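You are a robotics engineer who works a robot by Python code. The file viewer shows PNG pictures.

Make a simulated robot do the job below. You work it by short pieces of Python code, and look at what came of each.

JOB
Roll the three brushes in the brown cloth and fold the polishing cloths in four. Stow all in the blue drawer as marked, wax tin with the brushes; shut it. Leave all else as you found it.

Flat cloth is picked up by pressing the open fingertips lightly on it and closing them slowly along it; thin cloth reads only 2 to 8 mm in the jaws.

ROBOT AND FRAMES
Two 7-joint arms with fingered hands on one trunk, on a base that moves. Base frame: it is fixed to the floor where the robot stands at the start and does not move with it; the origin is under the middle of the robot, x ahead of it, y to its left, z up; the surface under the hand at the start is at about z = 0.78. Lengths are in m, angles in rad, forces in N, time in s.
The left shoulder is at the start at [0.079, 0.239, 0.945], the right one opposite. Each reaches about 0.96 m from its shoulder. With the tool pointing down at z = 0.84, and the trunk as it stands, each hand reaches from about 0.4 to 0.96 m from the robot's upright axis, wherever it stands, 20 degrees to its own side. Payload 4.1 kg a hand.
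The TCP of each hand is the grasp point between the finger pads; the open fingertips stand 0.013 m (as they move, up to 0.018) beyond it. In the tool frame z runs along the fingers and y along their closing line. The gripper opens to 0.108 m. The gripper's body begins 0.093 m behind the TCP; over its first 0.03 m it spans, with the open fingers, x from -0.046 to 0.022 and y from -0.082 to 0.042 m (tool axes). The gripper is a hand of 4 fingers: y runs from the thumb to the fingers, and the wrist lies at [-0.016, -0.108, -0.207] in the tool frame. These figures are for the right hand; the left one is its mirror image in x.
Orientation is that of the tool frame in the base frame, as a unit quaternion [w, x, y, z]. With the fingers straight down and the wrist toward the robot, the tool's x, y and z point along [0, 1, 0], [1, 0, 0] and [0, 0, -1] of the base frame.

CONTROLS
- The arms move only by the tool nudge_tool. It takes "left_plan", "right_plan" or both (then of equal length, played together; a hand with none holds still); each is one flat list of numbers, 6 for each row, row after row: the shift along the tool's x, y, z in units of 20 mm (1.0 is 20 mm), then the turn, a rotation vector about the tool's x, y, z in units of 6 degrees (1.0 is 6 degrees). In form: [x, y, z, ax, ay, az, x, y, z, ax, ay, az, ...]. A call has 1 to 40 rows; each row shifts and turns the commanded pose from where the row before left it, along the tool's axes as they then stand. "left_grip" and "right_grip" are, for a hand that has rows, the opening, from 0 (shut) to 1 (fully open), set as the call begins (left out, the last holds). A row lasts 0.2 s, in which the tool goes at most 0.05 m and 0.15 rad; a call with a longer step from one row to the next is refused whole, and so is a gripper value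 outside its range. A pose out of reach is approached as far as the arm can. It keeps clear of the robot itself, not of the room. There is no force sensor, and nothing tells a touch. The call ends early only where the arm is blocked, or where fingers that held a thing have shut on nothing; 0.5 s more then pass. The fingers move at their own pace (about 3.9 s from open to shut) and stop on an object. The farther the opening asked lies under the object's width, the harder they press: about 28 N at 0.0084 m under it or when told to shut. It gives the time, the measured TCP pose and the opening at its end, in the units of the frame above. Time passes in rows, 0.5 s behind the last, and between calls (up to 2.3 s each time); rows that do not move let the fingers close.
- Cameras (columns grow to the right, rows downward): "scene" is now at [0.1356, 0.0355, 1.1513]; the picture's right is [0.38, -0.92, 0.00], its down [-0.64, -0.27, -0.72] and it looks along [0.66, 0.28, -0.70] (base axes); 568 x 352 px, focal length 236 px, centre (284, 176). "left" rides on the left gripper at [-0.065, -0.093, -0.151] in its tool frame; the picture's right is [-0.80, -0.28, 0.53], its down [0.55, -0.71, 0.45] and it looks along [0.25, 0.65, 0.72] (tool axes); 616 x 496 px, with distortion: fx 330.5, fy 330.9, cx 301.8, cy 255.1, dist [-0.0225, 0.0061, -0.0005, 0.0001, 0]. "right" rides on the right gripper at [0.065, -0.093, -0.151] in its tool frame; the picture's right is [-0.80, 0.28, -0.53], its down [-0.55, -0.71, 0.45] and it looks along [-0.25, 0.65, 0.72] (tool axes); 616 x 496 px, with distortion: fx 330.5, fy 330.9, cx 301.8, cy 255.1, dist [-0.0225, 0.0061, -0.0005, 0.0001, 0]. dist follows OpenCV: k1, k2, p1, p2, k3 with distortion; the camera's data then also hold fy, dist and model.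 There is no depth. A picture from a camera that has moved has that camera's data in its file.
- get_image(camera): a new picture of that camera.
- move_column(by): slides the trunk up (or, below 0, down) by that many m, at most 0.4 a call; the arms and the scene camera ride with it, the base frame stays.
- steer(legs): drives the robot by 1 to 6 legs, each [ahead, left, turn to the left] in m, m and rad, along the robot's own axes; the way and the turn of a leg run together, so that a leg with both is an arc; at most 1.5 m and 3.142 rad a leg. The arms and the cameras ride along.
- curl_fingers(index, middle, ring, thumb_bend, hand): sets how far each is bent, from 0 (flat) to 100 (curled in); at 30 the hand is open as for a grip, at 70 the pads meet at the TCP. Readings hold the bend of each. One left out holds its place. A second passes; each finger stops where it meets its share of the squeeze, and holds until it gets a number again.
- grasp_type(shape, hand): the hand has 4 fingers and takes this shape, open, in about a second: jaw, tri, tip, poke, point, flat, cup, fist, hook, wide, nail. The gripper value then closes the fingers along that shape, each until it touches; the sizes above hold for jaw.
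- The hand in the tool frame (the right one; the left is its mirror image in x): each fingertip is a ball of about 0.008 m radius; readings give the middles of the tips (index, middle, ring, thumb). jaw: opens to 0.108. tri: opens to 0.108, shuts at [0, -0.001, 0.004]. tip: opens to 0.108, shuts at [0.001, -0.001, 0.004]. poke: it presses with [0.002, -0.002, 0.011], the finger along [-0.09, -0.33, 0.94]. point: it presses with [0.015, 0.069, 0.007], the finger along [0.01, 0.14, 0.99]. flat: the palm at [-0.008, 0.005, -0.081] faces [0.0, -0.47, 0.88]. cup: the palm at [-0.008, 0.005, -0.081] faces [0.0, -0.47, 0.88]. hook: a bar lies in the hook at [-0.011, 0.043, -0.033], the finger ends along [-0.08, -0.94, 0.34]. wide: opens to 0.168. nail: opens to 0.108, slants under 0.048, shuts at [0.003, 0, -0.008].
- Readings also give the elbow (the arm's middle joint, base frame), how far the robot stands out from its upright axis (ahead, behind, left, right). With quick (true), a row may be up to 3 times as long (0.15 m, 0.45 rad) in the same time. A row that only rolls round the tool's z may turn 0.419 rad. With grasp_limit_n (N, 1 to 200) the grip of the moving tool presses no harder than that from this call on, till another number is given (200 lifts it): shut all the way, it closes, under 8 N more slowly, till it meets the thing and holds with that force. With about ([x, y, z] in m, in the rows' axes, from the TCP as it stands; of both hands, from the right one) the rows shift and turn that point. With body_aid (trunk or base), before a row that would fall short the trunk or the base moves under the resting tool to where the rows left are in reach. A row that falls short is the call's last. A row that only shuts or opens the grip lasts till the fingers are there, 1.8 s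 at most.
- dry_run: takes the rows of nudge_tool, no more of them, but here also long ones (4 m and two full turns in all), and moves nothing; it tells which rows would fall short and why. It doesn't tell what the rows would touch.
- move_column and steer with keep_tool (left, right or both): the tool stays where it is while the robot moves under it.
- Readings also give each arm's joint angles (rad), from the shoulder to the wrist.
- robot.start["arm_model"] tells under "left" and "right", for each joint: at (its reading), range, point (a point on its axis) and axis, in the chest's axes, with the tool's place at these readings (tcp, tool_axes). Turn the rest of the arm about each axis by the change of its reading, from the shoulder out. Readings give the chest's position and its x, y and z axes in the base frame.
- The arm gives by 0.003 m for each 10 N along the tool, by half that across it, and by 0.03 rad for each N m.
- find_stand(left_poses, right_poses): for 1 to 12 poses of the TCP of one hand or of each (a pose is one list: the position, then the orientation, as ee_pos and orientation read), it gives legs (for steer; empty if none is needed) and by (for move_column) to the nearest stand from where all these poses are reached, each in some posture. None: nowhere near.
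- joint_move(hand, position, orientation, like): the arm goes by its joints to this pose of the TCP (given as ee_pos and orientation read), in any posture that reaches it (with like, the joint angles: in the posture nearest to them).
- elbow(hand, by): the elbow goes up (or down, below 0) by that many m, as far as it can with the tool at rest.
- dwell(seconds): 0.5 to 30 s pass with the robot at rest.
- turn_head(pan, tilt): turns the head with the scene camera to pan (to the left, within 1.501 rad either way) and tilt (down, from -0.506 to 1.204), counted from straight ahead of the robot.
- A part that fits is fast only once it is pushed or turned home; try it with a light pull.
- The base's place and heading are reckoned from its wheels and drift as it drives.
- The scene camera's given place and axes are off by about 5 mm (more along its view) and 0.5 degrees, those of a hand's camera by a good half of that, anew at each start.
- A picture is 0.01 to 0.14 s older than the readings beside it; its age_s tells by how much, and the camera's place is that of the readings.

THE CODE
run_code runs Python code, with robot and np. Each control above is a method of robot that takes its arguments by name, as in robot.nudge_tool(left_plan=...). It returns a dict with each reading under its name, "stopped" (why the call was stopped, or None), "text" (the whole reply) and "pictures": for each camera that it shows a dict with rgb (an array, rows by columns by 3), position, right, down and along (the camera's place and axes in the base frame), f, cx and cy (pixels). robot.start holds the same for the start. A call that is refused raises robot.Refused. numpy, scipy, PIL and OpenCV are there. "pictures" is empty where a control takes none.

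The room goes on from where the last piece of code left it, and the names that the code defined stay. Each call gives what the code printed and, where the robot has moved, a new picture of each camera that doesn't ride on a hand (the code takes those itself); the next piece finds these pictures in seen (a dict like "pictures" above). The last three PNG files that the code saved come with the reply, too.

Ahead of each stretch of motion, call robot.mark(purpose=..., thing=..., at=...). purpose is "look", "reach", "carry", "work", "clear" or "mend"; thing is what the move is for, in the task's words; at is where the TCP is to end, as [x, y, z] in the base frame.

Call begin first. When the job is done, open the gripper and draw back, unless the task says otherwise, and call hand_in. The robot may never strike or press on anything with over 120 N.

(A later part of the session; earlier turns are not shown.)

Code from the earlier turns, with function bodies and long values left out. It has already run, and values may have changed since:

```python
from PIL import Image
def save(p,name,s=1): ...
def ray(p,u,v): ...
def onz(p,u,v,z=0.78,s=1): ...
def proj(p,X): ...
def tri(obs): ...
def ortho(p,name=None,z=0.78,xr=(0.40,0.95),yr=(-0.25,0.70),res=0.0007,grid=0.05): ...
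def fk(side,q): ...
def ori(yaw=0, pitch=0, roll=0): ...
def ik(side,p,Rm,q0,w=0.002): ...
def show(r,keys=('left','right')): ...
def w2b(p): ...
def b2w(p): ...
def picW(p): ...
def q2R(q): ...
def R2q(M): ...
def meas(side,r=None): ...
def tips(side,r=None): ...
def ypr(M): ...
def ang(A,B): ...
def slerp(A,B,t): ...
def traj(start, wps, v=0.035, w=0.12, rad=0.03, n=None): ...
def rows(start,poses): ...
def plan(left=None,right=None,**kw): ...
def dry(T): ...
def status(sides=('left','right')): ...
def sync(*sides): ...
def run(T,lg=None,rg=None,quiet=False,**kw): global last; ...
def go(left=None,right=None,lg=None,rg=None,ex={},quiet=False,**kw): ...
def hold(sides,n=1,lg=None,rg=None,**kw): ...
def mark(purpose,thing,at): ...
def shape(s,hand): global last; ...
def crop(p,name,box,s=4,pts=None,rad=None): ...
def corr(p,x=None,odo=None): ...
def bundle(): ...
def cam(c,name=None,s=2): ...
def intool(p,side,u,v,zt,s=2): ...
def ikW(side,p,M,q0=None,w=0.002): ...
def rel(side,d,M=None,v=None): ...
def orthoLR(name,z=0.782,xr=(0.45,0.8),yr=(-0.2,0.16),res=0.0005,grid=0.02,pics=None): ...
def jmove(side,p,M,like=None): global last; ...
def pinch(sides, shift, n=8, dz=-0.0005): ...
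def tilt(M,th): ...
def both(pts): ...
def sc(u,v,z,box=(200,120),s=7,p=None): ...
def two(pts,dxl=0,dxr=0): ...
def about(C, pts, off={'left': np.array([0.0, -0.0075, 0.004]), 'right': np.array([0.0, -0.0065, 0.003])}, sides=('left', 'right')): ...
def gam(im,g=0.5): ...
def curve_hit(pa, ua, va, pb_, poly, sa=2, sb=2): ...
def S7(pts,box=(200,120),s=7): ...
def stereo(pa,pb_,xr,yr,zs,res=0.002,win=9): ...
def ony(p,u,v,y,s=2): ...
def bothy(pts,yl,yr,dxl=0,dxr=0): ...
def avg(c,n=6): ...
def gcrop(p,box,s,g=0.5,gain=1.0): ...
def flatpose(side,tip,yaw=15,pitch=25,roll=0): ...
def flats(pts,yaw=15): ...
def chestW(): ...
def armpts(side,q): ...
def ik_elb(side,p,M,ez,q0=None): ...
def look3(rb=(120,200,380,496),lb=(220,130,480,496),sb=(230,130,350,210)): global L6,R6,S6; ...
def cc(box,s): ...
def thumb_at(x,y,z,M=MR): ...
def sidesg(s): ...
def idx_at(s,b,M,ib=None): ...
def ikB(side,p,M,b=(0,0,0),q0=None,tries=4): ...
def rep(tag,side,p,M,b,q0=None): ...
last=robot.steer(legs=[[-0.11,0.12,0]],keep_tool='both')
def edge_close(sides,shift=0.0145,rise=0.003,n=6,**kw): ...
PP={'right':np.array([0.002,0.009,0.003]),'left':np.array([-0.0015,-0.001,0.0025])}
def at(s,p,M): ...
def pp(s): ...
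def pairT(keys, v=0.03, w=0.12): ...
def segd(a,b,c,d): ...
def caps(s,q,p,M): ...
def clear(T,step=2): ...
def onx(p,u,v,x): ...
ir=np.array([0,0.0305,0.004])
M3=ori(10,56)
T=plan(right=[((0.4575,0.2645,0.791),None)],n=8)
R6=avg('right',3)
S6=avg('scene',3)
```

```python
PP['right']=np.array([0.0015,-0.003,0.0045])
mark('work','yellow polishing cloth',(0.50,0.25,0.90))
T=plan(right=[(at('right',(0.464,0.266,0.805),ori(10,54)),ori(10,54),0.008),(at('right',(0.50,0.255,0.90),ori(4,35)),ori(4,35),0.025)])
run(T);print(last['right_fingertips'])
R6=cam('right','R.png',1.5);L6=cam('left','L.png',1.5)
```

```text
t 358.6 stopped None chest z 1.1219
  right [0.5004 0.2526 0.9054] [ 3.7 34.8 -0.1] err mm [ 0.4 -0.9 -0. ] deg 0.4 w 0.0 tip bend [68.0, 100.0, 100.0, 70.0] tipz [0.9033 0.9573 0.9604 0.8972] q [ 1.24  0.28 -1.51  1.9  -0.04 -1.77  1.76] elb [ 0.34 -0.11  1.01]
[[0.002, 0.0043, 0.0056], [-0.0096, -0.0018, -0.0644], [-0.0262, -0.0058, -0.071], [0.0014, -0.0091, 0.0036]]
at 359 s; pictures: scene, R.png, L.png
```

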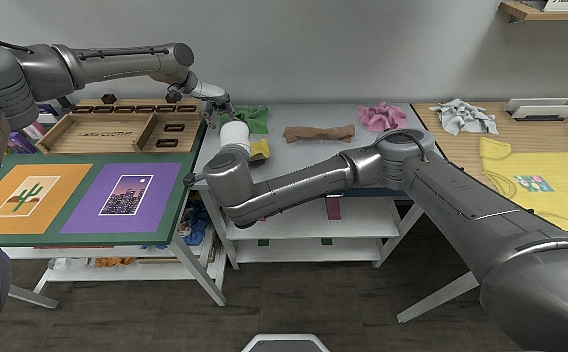

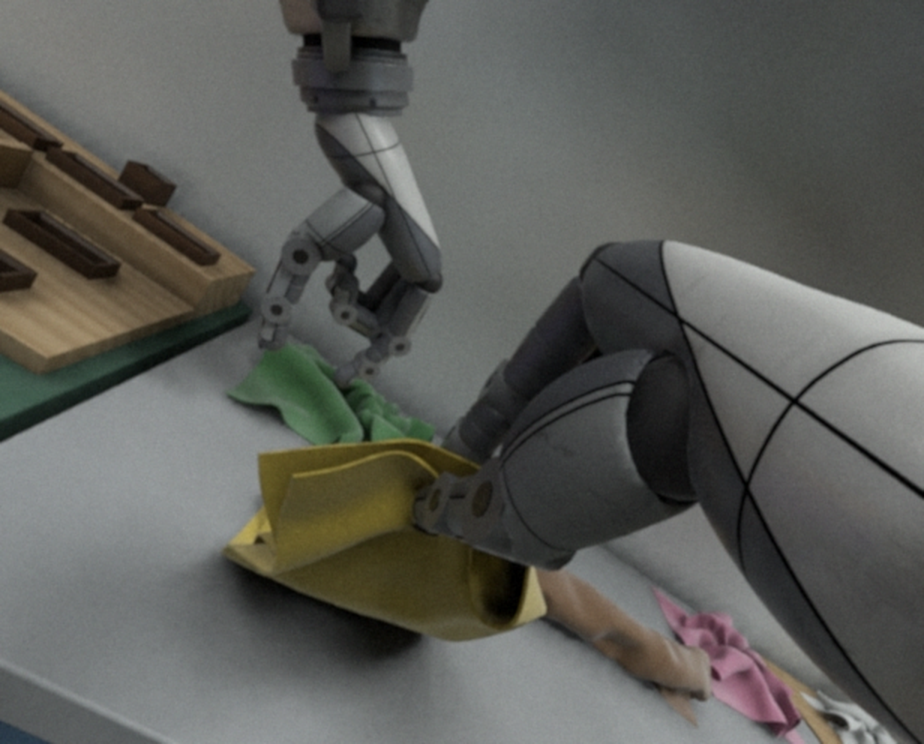

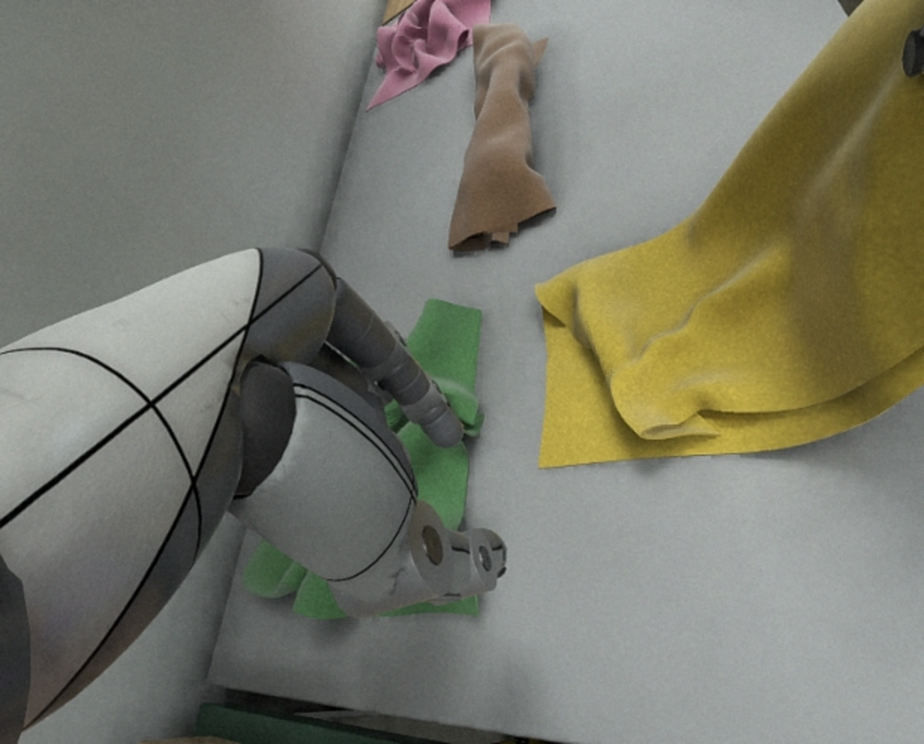

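```python
M4=ori(0,12)
mark('work','yellow polishing cloth',at('right',(0.46,-0.13,1.045),M4))
T=plan(right=[(at('right',(0.535,0.23,1.0),ori(0,18)),ori(0,18),0.03),(at('right',(0.53,0.17,1.05),M4),M4,0.03),(at('right',(0.47,-0.13,1.045),M4),M4,0.032)],rad=0.05)
dry(T);run(T);print(last['right_fingertips'])
L6=avg('left',3);R6=avg('right',3);S6=avg('scene',3)
for p,n,s in ((L6,'L.png',1.5),(R6,'R.png',1.5),(S6,'S.png',2)): save(dict(p,rgb=p['rgb'].astype(np.uint8)),n,s)
```

```text
DRY 16 rows: every row is in reach
right fingertips at the last pose, as now bent (base frame): [[0.573, 0.112, 1.046], [0.553, 0.099, 1.112], [0.55, 0.081, 1.118], [0.559, 0.11, 1.044]]
t 363.5 stopped None chest z 1.1229
  right [ 0.4698 -0.1327  1.0496] [-0.3 12.   0. ] err mm [-2.2 -1.2 -0.4] deg 0.3 w 0.0 tip bend [68.0, 100.0, 100.0, 70.0] tipz [1.045  1.1122 1.1178 1.0442] q [ 1.06  1.37 -0.81  2.47  0.89 -1.45  1.36] elb [ 0.17 -0.45  1.15]
[[0.002, 0.0043, 0.0056], [-0.0096, -0.0018, -0.0644], [-0.0262, -0.0058, -0.071], [0.0014, -0.0091, 0.0036]]
at 365 s; pictures: scene, L.png, R.png, S.png
```

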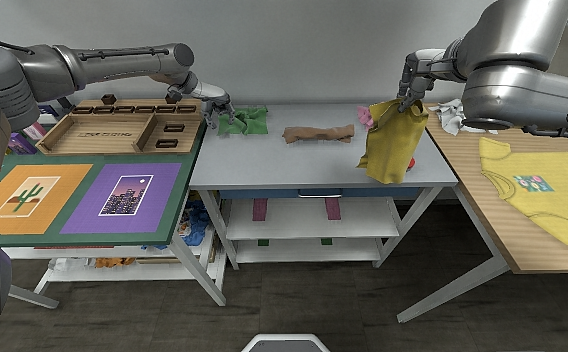

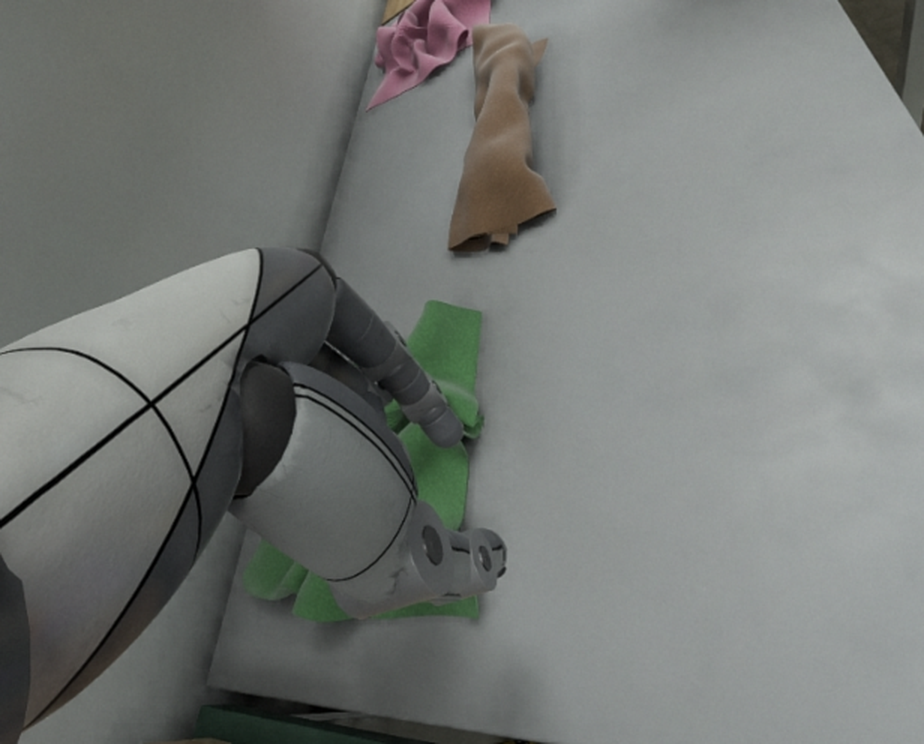

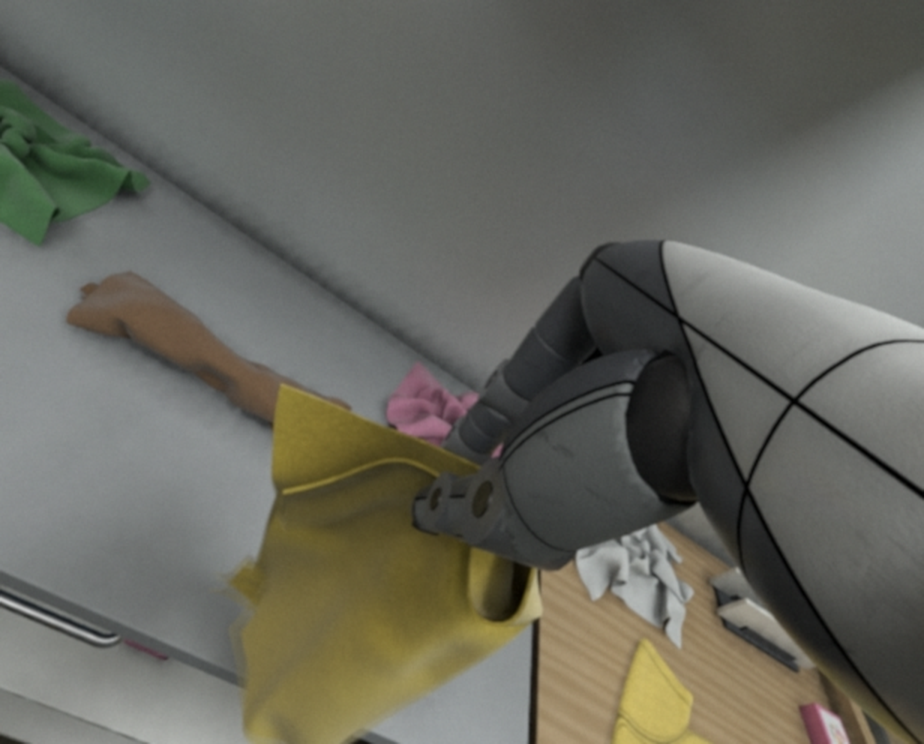

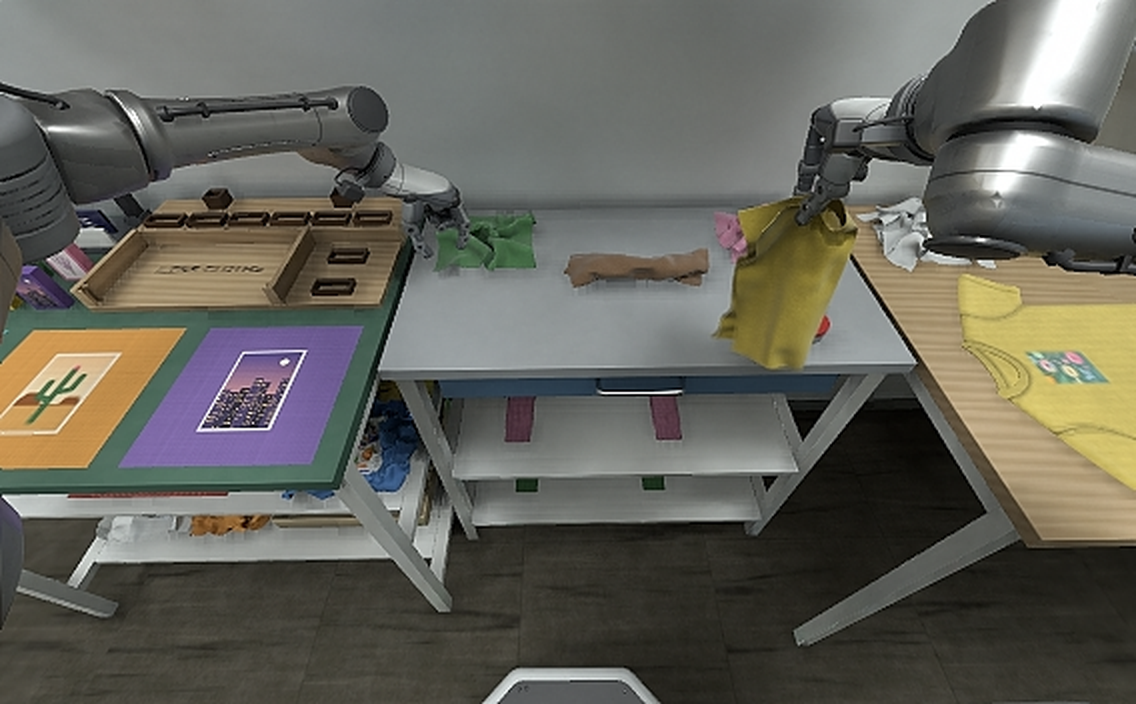

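```python
R6=avg('right',4);S6=avg('scene',6)
Image.fromarray(gcrop(S6,(345,85,445,200),9,0.7)).save('c.png')
Image.fromarray(gcrop(R6,(130,240,380,496),4,0.7)).save('b.png')
```

```text
at 366 s; pictures: c.png, b.png
```

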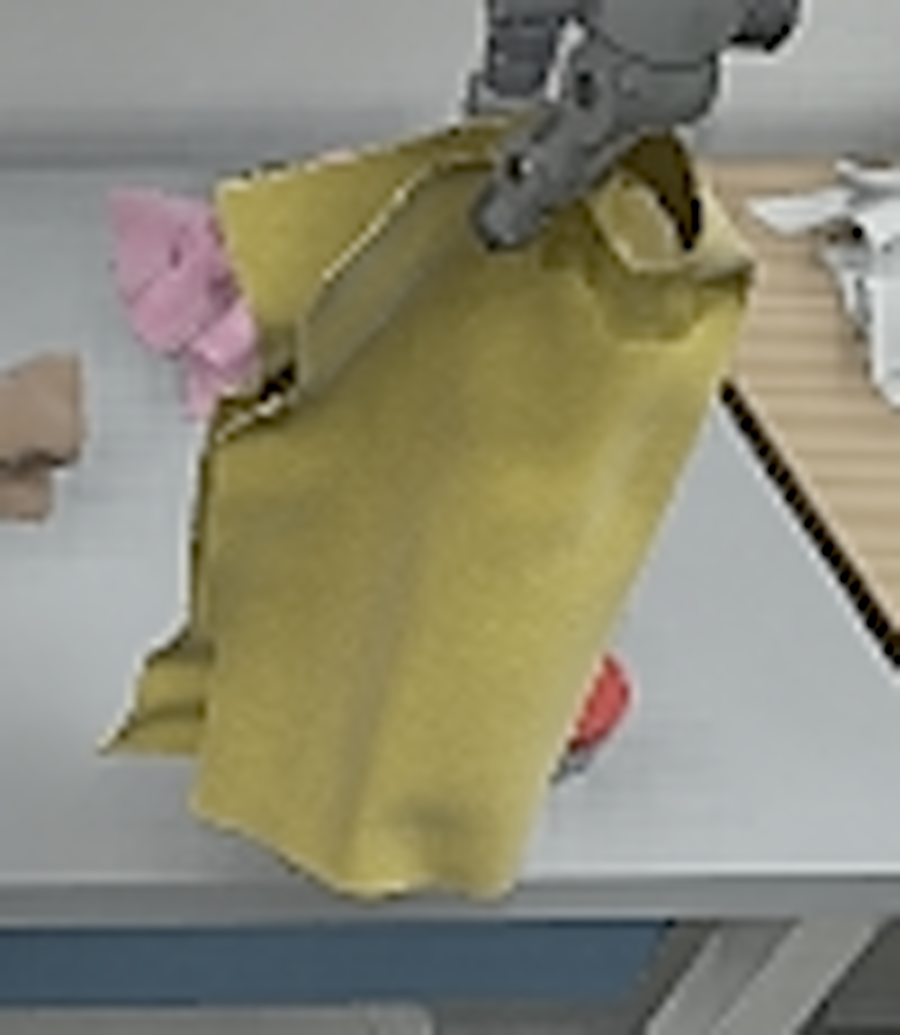

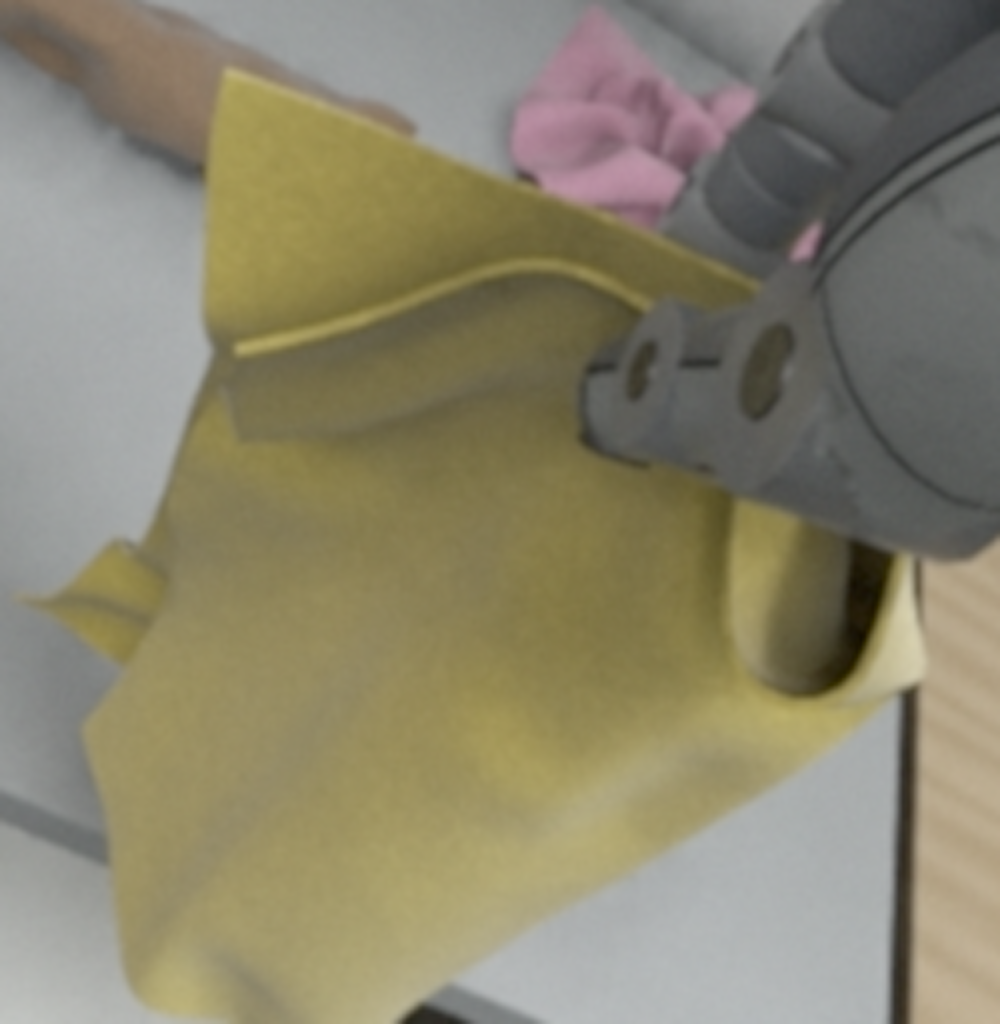

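```python
cs=cc((345,85,445,200),9);cb=cc((130,240,380,496),4)
for n,a,b in [('top-layer bottom corner',(100,750),(20,600)),('its shoulder',(150,655),(120,540)),('low-layer bottom corner',(195,805),(85,730)),('bottom mid',(350,890),(140,1000)),('top corner T',(218,188),(228,68)),('top corner U',(325,275),(238,350)),('tube top',(755,268),(925,672)),('tube mouth',(660,268),(800,700))]:
    print(n,tri([(S6,*cs(*a),1),(R6,*cb(*b),1)]))
for x in (0.45,0.46,0.47,0.48,0.49): print(onx(S6,*cs(505,895),x).round(3))
```

```text
top-layer bottom corner (array([ 0.4989, -0.0907,  0.8122]), [0.0, 0.0])
its shoulder (array([ 0.5062, -0.1007,  0.8486]), [0.0005, 0.0005])
low-layer bottom corner (array([ 0.4819, -0.1208,  0.803 ]), [0.0002, 0.0002])
bottom mid (array([ 0.4332, -0.1554,  0.817 ]), [0.0017, 0.0017])
top corner T (array([ 0.4744, -0.064 ,  1.0399]), [0.0001, 0.0001])
top corner U (array([ 0.4414, -0.0824,  1.037 ]), [0.0007, 0.0007])
tube top (array([ 0.4534, -0.1919,  1.0301]), [0.0008, 0.0008])
tube mouth (array([ 0.4286, -0.1545,  1.0481]), [0.003, 0.003])
[ 0.45  -0.216  0.793]
[ 0.46  -0.224  0.781]
[ 0.47  -0.232  0.769]
[ 0.48  -0.24   0.756]
[ 0.49  -0.248  0.744]
at 366 s; pictures: none, as the robot has not moved
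```

```python
def wp(s,p,M,v=0.02): return (at(s,p,M),M,v)
y0=-0.115
T=plan(right=[wp('right',(0.432,-0.122,1.04),ori(0,-2)),wp('right',(0.428,y0,1.003),ori(0,-2),0.015),wp('right',(0.47,y0,0.993),ori(0,0),0.015),wp('right',(0.496,y0,0.975),ori(0,3),0.015),wp('right',(0.578,y0,0.89),ori(0,10),0.018)],rad=0.015)
dry(T)
mark('work','yellow polishing cloth',T['right'][-1][0])
run(T)
R6=avg('right',3);S6=avg('scene',4)
Image.fromarray(gcrop(S6,(335,110,435,215),9,0.7)).save('c.png')
save(dict(R6,rgb=R6['rgb'].astype(np.uint8)),'R.png',1.5)
```

```text
DRY 16 rows: every row is in reach
right fingertips at the last pose, as now bent (base frame): [[0.679, 0.135, 0.89], [0.661, 0.123, 0.957], [0.659, 0.104, 0.964], [0.665, 0.133, 0.889]]
t 369.8 stopped None chest z 1.1222
  right [ 0.5782 -0.1182  0.8944] [-0.1  9.7  0. ] err mm [-2.  -1.7 -0.6] deg 0.4 w 0.0 tip bend [68.0, 100.0, 100.0, 70.0] tipz [0.8896 0.9576 0.9634 0.8893] q [ 0.92  1.08 -1.02  2.07  0.56 -1.24  1.26] elb [ 0.22 -0.4   1.05]
at 370 s; pictures: scene, c.png, R.png
```

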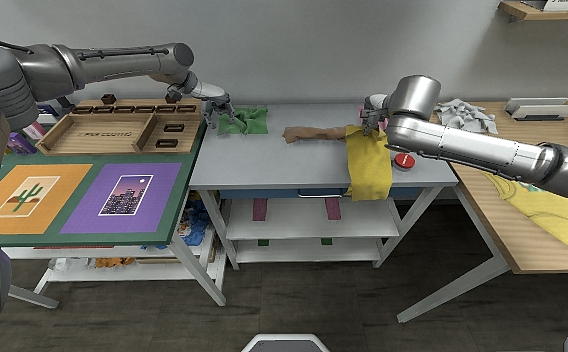

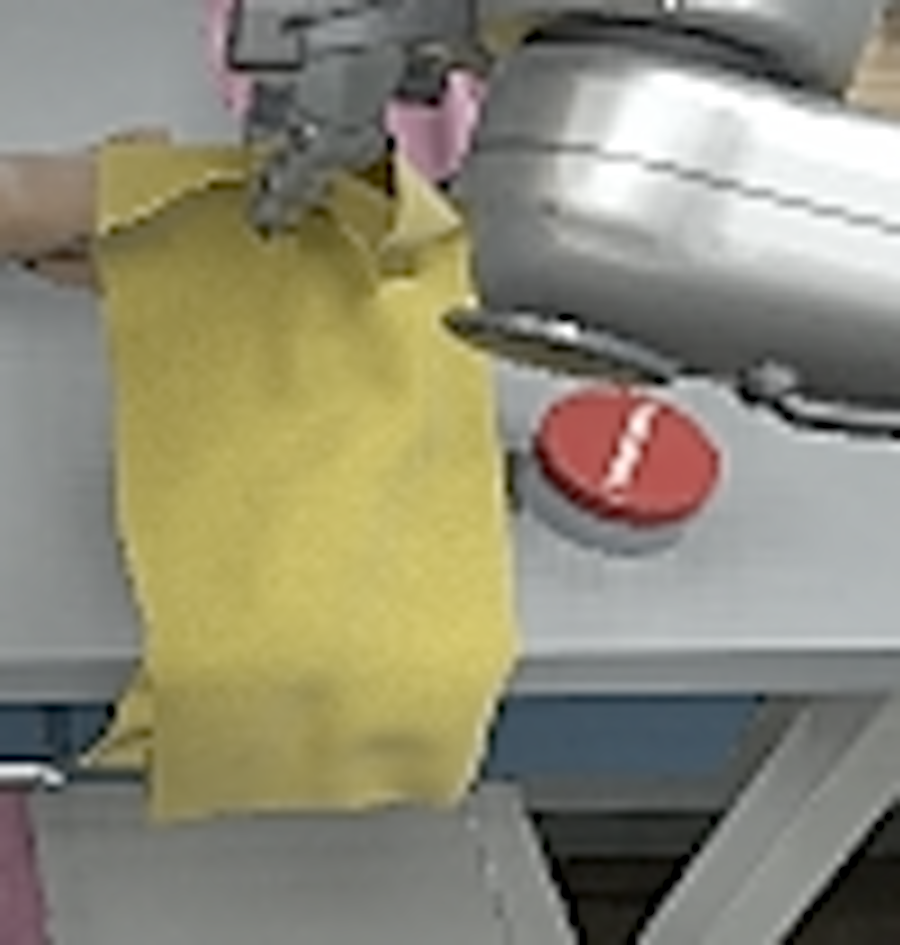

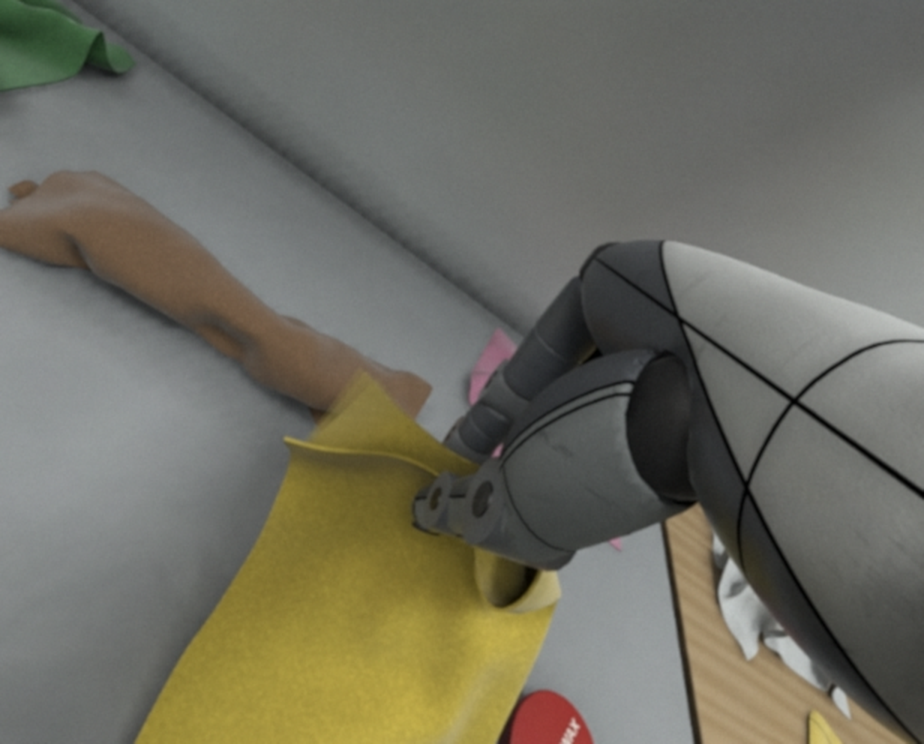

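```python
S6=avg('scene',4);cs=cc((335,110,435,215),9)
for n,uv in [('L corner',(155,822)),('R corner',(460,805)),('splay corner',(78,765)),('R at edge',(520,655)),('L at edge',(148,660)),('table edge',(700,655)),('L mid',(118,500)),('R mid',(500,450))]:
    print(n,[onz(S6,*cs(*uv),z).round(3).tolist() for z in (0.783,0.77,0.755,0.74)])
```

```text
L corner [[0.399, -0.065, 0.783], [0.408, -0.07, 0.77], [0.419, -0.075, 0.755], [0.429, -0.08, 0.74]]
R corner [[0.404, -0.162, 0.783], [0.414, -0.169, 0.77], [0.424, -0.176, 0.755], [0.435, -0.184, 0.74]]
splay corner [[0.422, -0.045, 0.783], [0.431, -0.049, 0.77], [0.442, -0.054, 0.755], [0.453, -0.058, 0.74]]
R at edge [[0.465, -0.199, 0.783], [0.475, -0.207, 0.77], [0.487, -0.216, 0.755], [0.5, -0.225, 0.74]]
L at edge [[0.464, -0.076, 0.783], [0.475, -0.08, 0.77], [0.487, -0.086, 0.755], [0.499, -0.091, 0.74]]
table edge [[0.464, -0.259, 0.783], [0.474, -0.268, 0.77], [0.487, -0.278, 0.755], [0.499, -0.289, 0.74]]
L mid [[0.538, -0.079, 0.783], [0.55, -0.084, 0.77], [0.564, -0.09, 0.755], [0.578, -0.095, 0.74]]
R mid [[0.56, -0.222, 0.783], [0.573, -0.23, 0.77], [0.588, -0.239, 0.755], [0.603, -0.249, 0.74]]
at 370 s; pictures: none, as the robot has not moved
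```

```python
T=plan(right=[wp('right',(0.606,-0.116,0.89),ori(0,10),0.01)])
mark('work','yellow polishing cloth',T['right'][-1][0]);run(T)
S6=avg('scene',5);R6=avg('right',3)
Image.fromarray(gcrop(S6,(335,110,435,215),9,0.7)).save('c.png')
save(dict(R6,rgb=R6['rgb'].astype(np.uint8)),'R.png',1.5)
```

```text
t 371.2 stopped None chest z 1.1222
  right [ 0.6056 -0.119   0.8945] [-0.1 10.  -0. ] err mm [-2.5 -1.5 -0.5] deg 0.1 w 0.0 tip bend [68.0, 100.0, 100.0, 70.0] tipz [0.8897 0.9576 0.9634 0.8894] q [ 0.95  1.04 -1.02  1.97  0.57 -1.21  1.22] elb [ 0.23 -0.39  1.05]
at 372 s; pictures: scene, c.png, R.png
```

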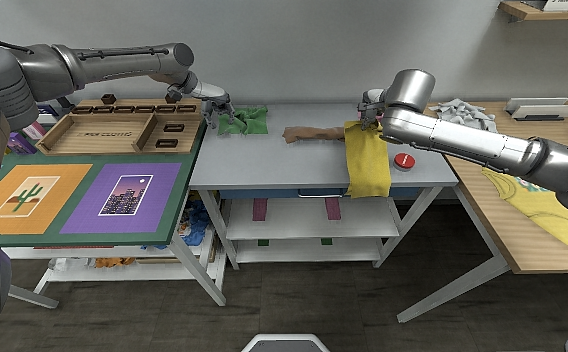

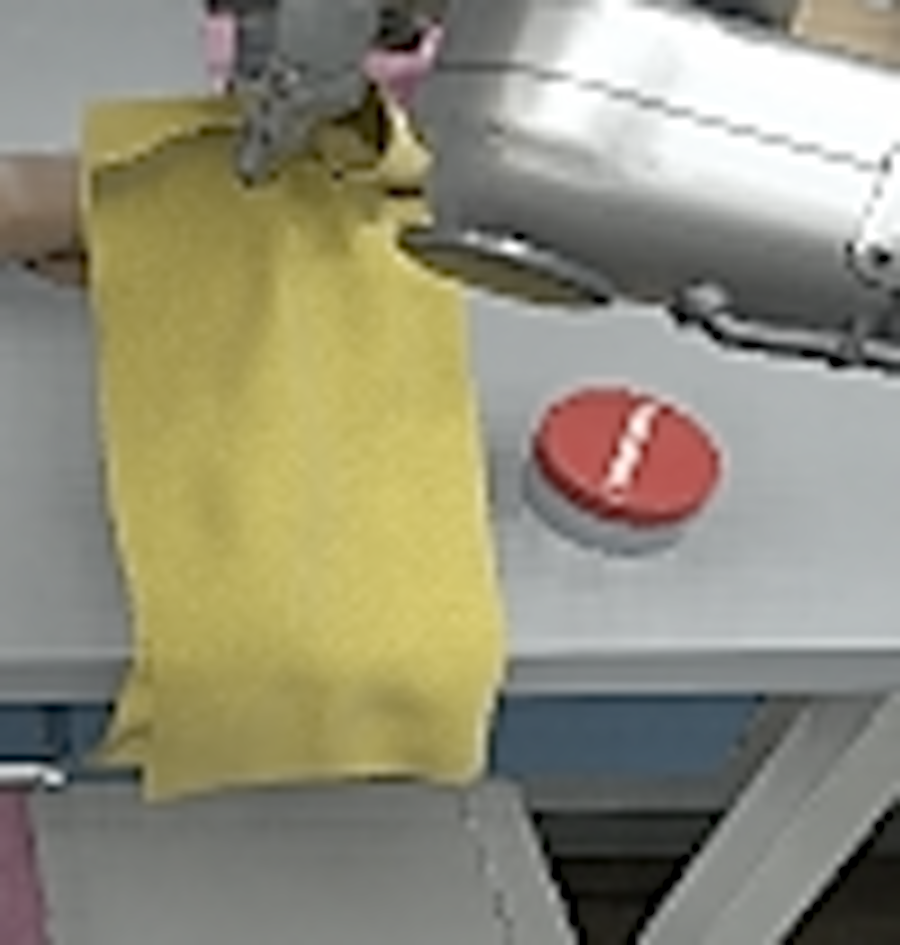

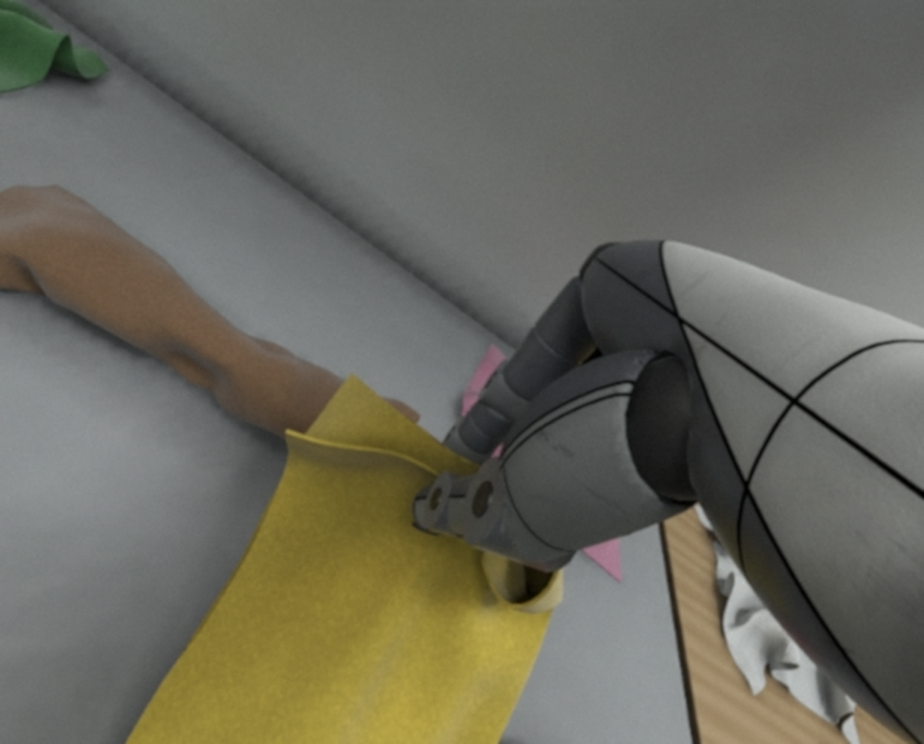

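```python
for n,uv in [('L corner',(147,800)),('R corner',(478,782)),('R at edge',(507,655)),('L at edge',(140,660)),('L mid',(110,500)),('R mid',(485,450))]:
    print(n,[onz(S6,*cs(*uv),z).round(3).tolist() for z in (0.783,0.77,0.755,0.74)])
for uv in [(130,742),(180,665),(235,570),(270,510)]: print(uv,[onz(R6,*uv,z,1.5).round(3).tolist() for z in (0.783,0.80,0.82,0.85)])
```

```text
L corner [[0.408, -0.064, 0.783], [0.417, -0.069, 0.77], [0.428, -0.074, 0.755], [0.438, -0.079, 0.74]]
R corner [[0.413, -0.17, 0.783], [0.423, -0.177, 0.77], [0.433, -0.185, 0.755], [0.444, -0.193, 0.74]]
R at edge [[0.465, -0.195, 0.783], [0.475, -0.202, 0.77], [0.488, -0.211, 0.755], [0.5, -0.22, 0.74]]
L at edge [[0.465, -0.073, 0.783], [0.475, -0.078, 0.77], [0.487, -0.083, 0.755], [0.5, -0.088, 0.74]]
L mid [[0.538, -0.076, 0.783], [0.55, -0.081, 0.77], [0.564, -0.087, 0.755], [0.579, -0.092, 0.74]]
R mid [[0.561, -0.216, 0.783], [0.573, -0.224, 0.77], [0.588, -0.234, 0.755], [0.603, -0.243, 0.74]]
(130, 742) [[0.523, -0.076, 0.783], [0.521, -0.075, 0.8], [0.518, -0.073, 0.82], [0.514, -0.07, 0.85]]
(180, 665) [[0.55, -0.078, 0.783], [0.545, -0.076, 0.8], [0.54, -0.075, 0.82], [0.533, -0.072, 0.85]]
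(235, 570) [[0.591, -0.079, 0.783], [0.584, -0.077, 0.8], [0.575, -0.075, 0.82], [0.563, -0.072, 0.85]]
(270, 510) [[0.625, -0.079, 0.783], [0.615, -0.077, 0.8], [0.604, -0.075, 0.82], [0.587, -0.072, 0.85]]
at 372 s; pictures: none, as the robot has not moved
```

```python
T=plan(right=[wp('right',(0.629,-0.118,0.893),ori(0,12),0.01)])
mark('work','yellow polishing cloth',T['right'][-1][0]);run(T)
S6=avg('scene',5)
Image.fromarray(gcrop(S6,(335,110,435,215),9,0.7)).save('c.png')
```

```text
t 373.3 stopped None chest z 1.1216
  right [ 0.6283 -0.1207  0.8979] [-0.1 11.7 -0.2] err mm [-2.7 -1.2 -0.1] deg 0.4 w 0.0 tip bend [68.0, 100.0, 100.0, 70.0] tipz [0.8933 0.9606 0.9663 0.8925] q [ 0.97  1.02 -1.03  1.91  0.56 -1.17  1.21] elb [ 0.24 -0.38  1.05]
at 373 s; pictures: scene, c.png
```

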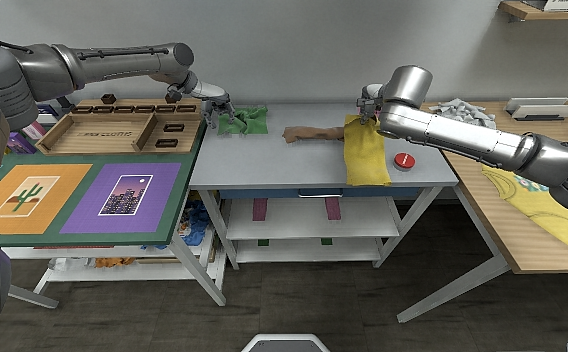

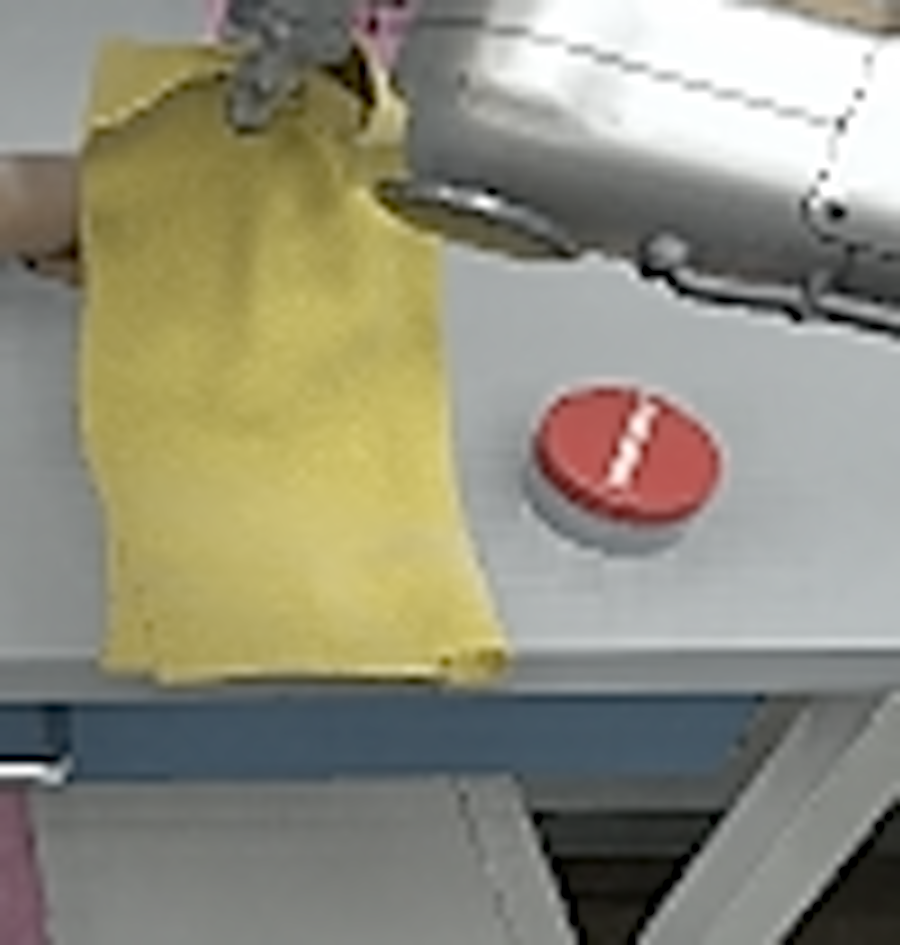

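```python
for n,uv in [('bottom-layer corner',(100,668)),('2nd corner',(157,680)),('mid',(320,676)),('tube',(490,680)),('tube side',(510,658))]: print(n,onz(S6,*cs(*uv),0.785).round(3))
T=plan(right=[wp('right',(0.578,-0.122,0.893),ori(0,16),0.02),wp('right',(0.522,-0.126,0.868),ori(0,24),0.018),wp('right',(0.482,-0.128,0.832),ori(0,33),0.015),wp('right',(0.469,-0.128,0.806),ori(0,38),0.01)],rad=0.02)
dry(T);clear(T,4)
mark('work','yellow polishing cloth',T['right'][-1][0]);run(T)
S6=avg('scene',5);R6=avg('right',3)
Image.fromarray(gcrop(S6,(335,110,435,215),9,0.7)).save('c.png')
save(dict(R6,rgb=R6['rgb'].astype(np.uint8)),'R.png',1.5)
```

```text
bottom-layer corner [ 0.459 -0.058  0.785]
2nd corner [ 0.454 -0.076  0.785]
mid [ 0.455 -0.13   0.785]
tube [ 0.452 -0.185  0.785]
tube side [ 0.462 -0.194  0.785]
DRY 13 rows: every row is in reach
right fingertips at the last pose, as now bent (base frame): [[0.57, 0.114, 0.81], [0.523, 0.099, 0.86], [0.518, 0.08, 0.864], [0.559, 0.112, 0.802]]
0 gap 0.331 upper-upper err 0.0 0.0 elb [0.31 0.56 1.08] [ 0.23 -0.39  1.07]
4 gap 0.334 upper-upper err 0.0 0.0 elb [0.31 0.55 1.06] [ 0.17 -0.42  0.99]
8 gap 0.335 upper-upper err 0.0 0.0 elb [0.31 0.55 1.06] [ 0.09 -0.4   0.9 ]
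12 gap 0.335 upper-upper err 0.0 0.0 elb [0.31 0.55 1.06] [ 0.02 -0.37  0.84]
12 gap 0.335 upper-upper err 0.0 0.0 elb [0.31 0.55 1.06] [ 0.01 -0.36  0.83]
t 376.7 stopped None chest z 1.1215
  right [ 0.4661 -0.1308  0.8114] [-0.5 37.9  0.1] err mm [-2.5 -1.3  0. ] deg 0.4 w 0.0 tip bend [68.0, 100.0, 100.0, 70.0] tipz [0.8096 0.8611 0.8638 0.8034] q [ 0.33  1.07 -1.03  2.19 -0.59 -1.1   1.67] elb [ 0.08 -0.43  0.93]
at 377 s; pictures: scene, c.png, R.png
```

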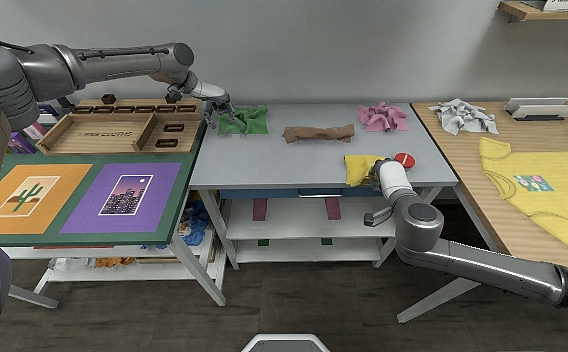

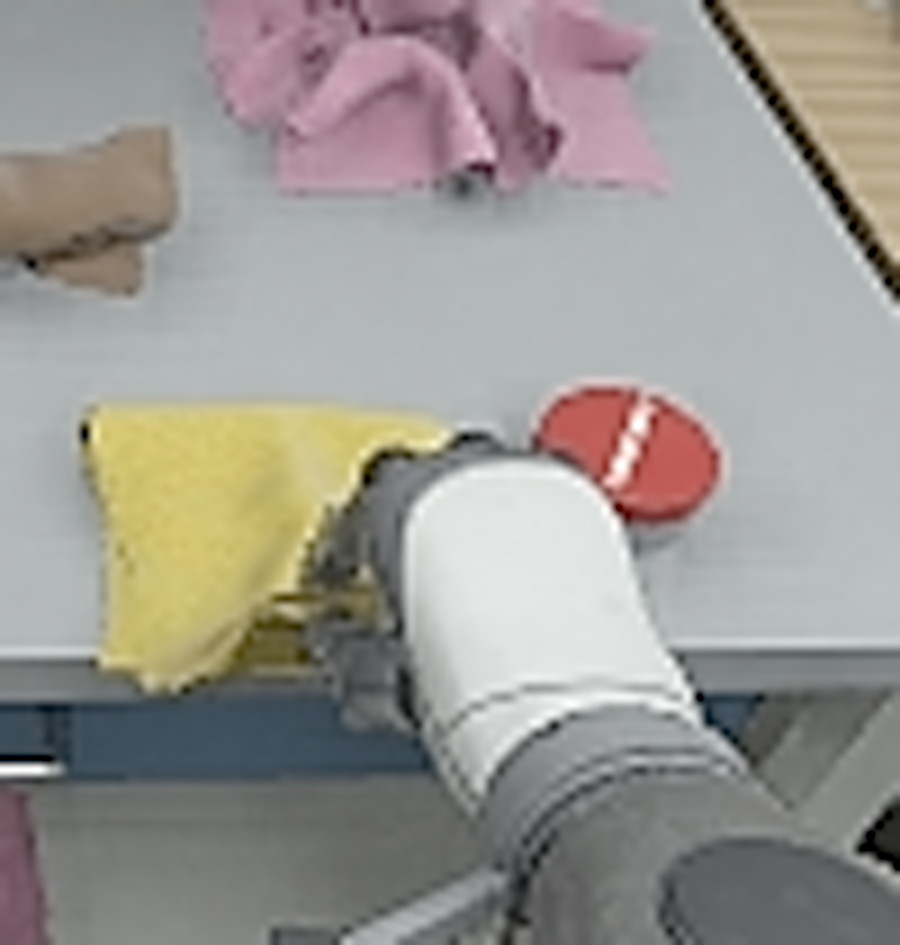

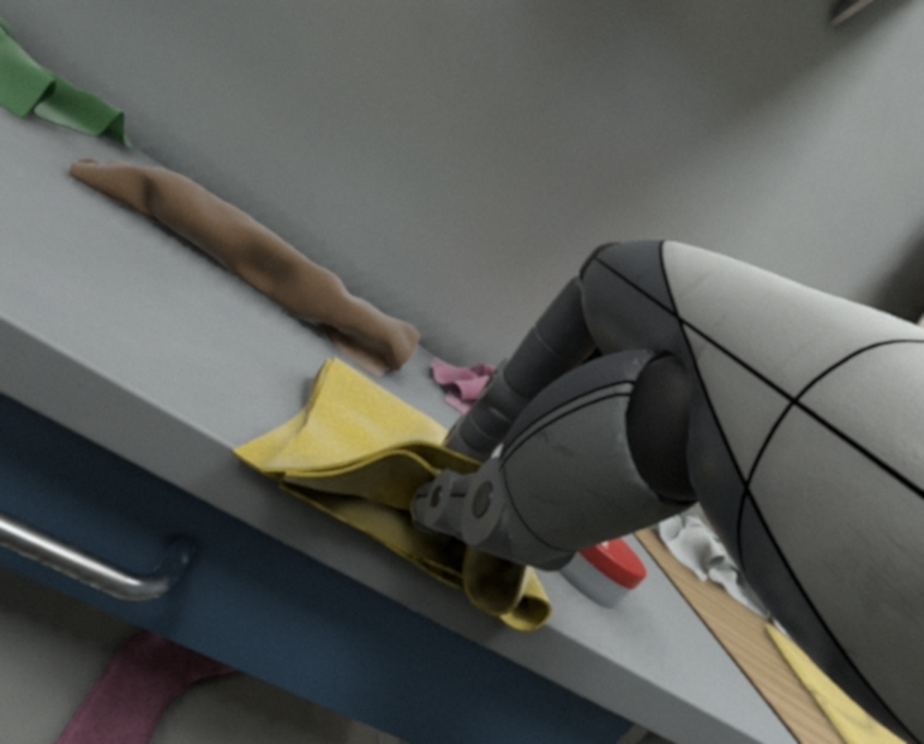

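```python
mark('clear','yellow polishing cloth',(0.44,-0.10,0.87))
T=plan(right=[wp('right',(0.467,-0.130,0.802),ori(0,38),0.004)]);run(T,quiet=True)
T=plan(right=[rel('right',(-0.008,0,0.003))],n=6);run(T,rg=0.33,quiet=True)
T=plan(right=[rel('right',(-0.022,0,0.008),None,0.012),((0.45,-0.08,0.88),ori(5,22),0.03)]);run(T,rg=0.25)
S6=avg('scene',5);R6=avg('right',3);L6=avg('left',3)
Image.fromarray(gcrop(S6,(335,110,435,215),9,0.7)).save('c.png')
save(dict(R6,rgb=R6['rgb'].astype(np.uint8)),'R.png',1.5)
ims=[ortho(p,None,z=0.787,xr=(0.40,0.64),yr=(-0.26,0.0),res=0.0005,grid=0.02) for p in (R6,S6)]
Image.fromarray(np.hstack(ims)).save('o.png')
```

```text
t 381.3 stopped None chest z 1.1218
  right [ 0.4492 -0.0802  0.8798] [ 4.4 21.9  0. ] err mm [-0.8 -0.2 -0.2] deg 0.6 w 0.0262 tip bend [60.0, 93.0, 95.0, 60.0] tipz [0.883  0.926  0.9334 0.869 ] q [ 0.62  1.1  -1.04  2.46  0.03 -1.37  1.43] elb [ 0.15 -0.42  0.99]
at 381 s; pictures: scene, c.png, R.png, o.png
```

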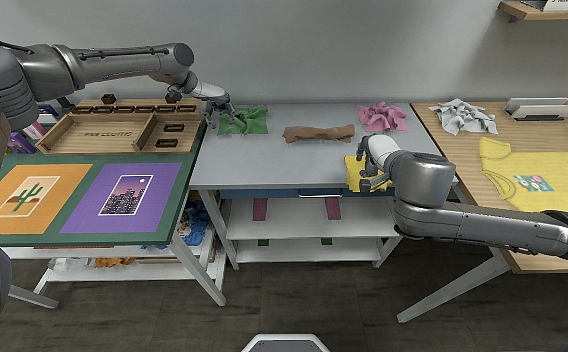

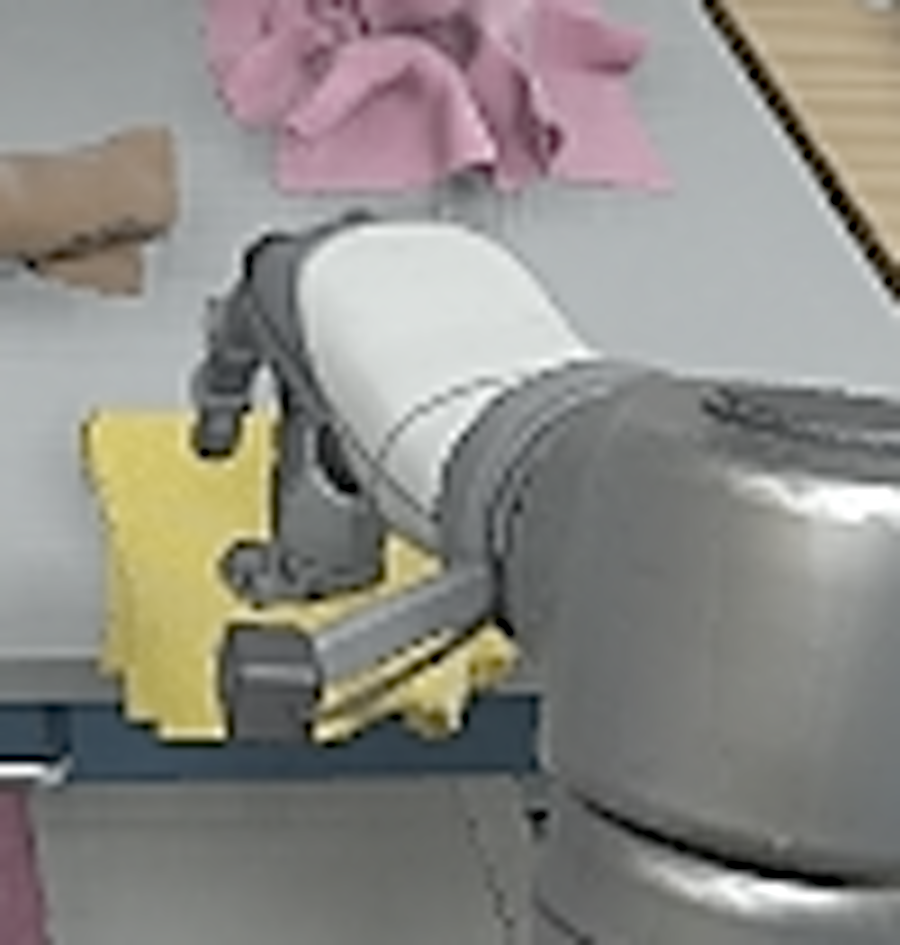

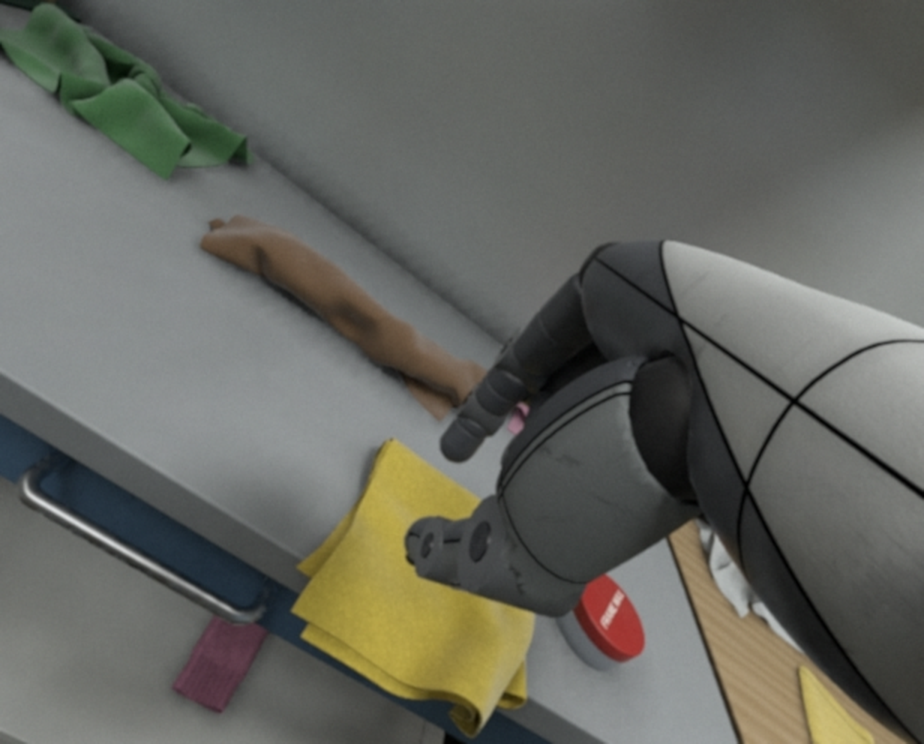

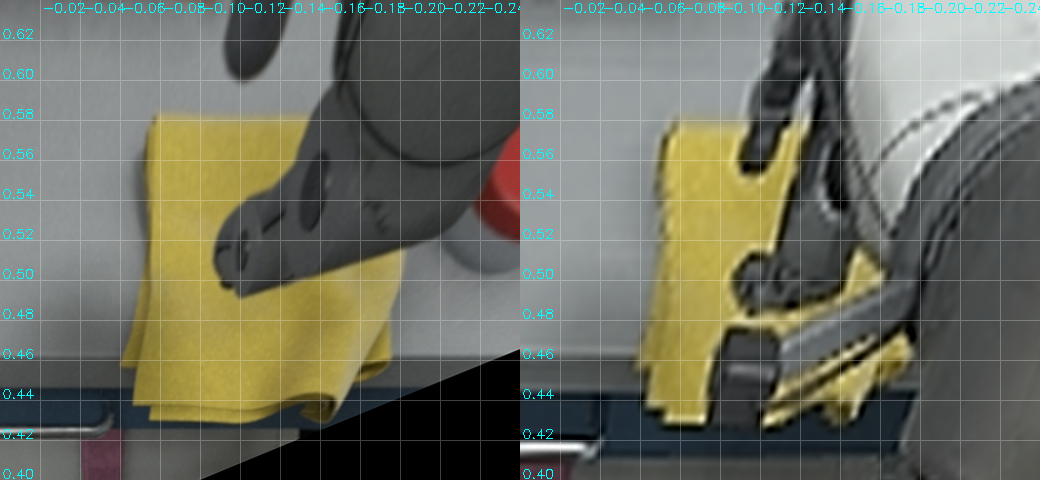

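```python
R6=avg('right',6);S6=avg('scene',8)
Image.fromarray(gcrop(R6,(180,360,370,496),6,0.8)).save('b.png')
Image.fromarray(gcrop(S6,(338,148,400,200),16,0.8)).save('c.png')
```

```text
at 381 s; pictures: b.png, c.png
```

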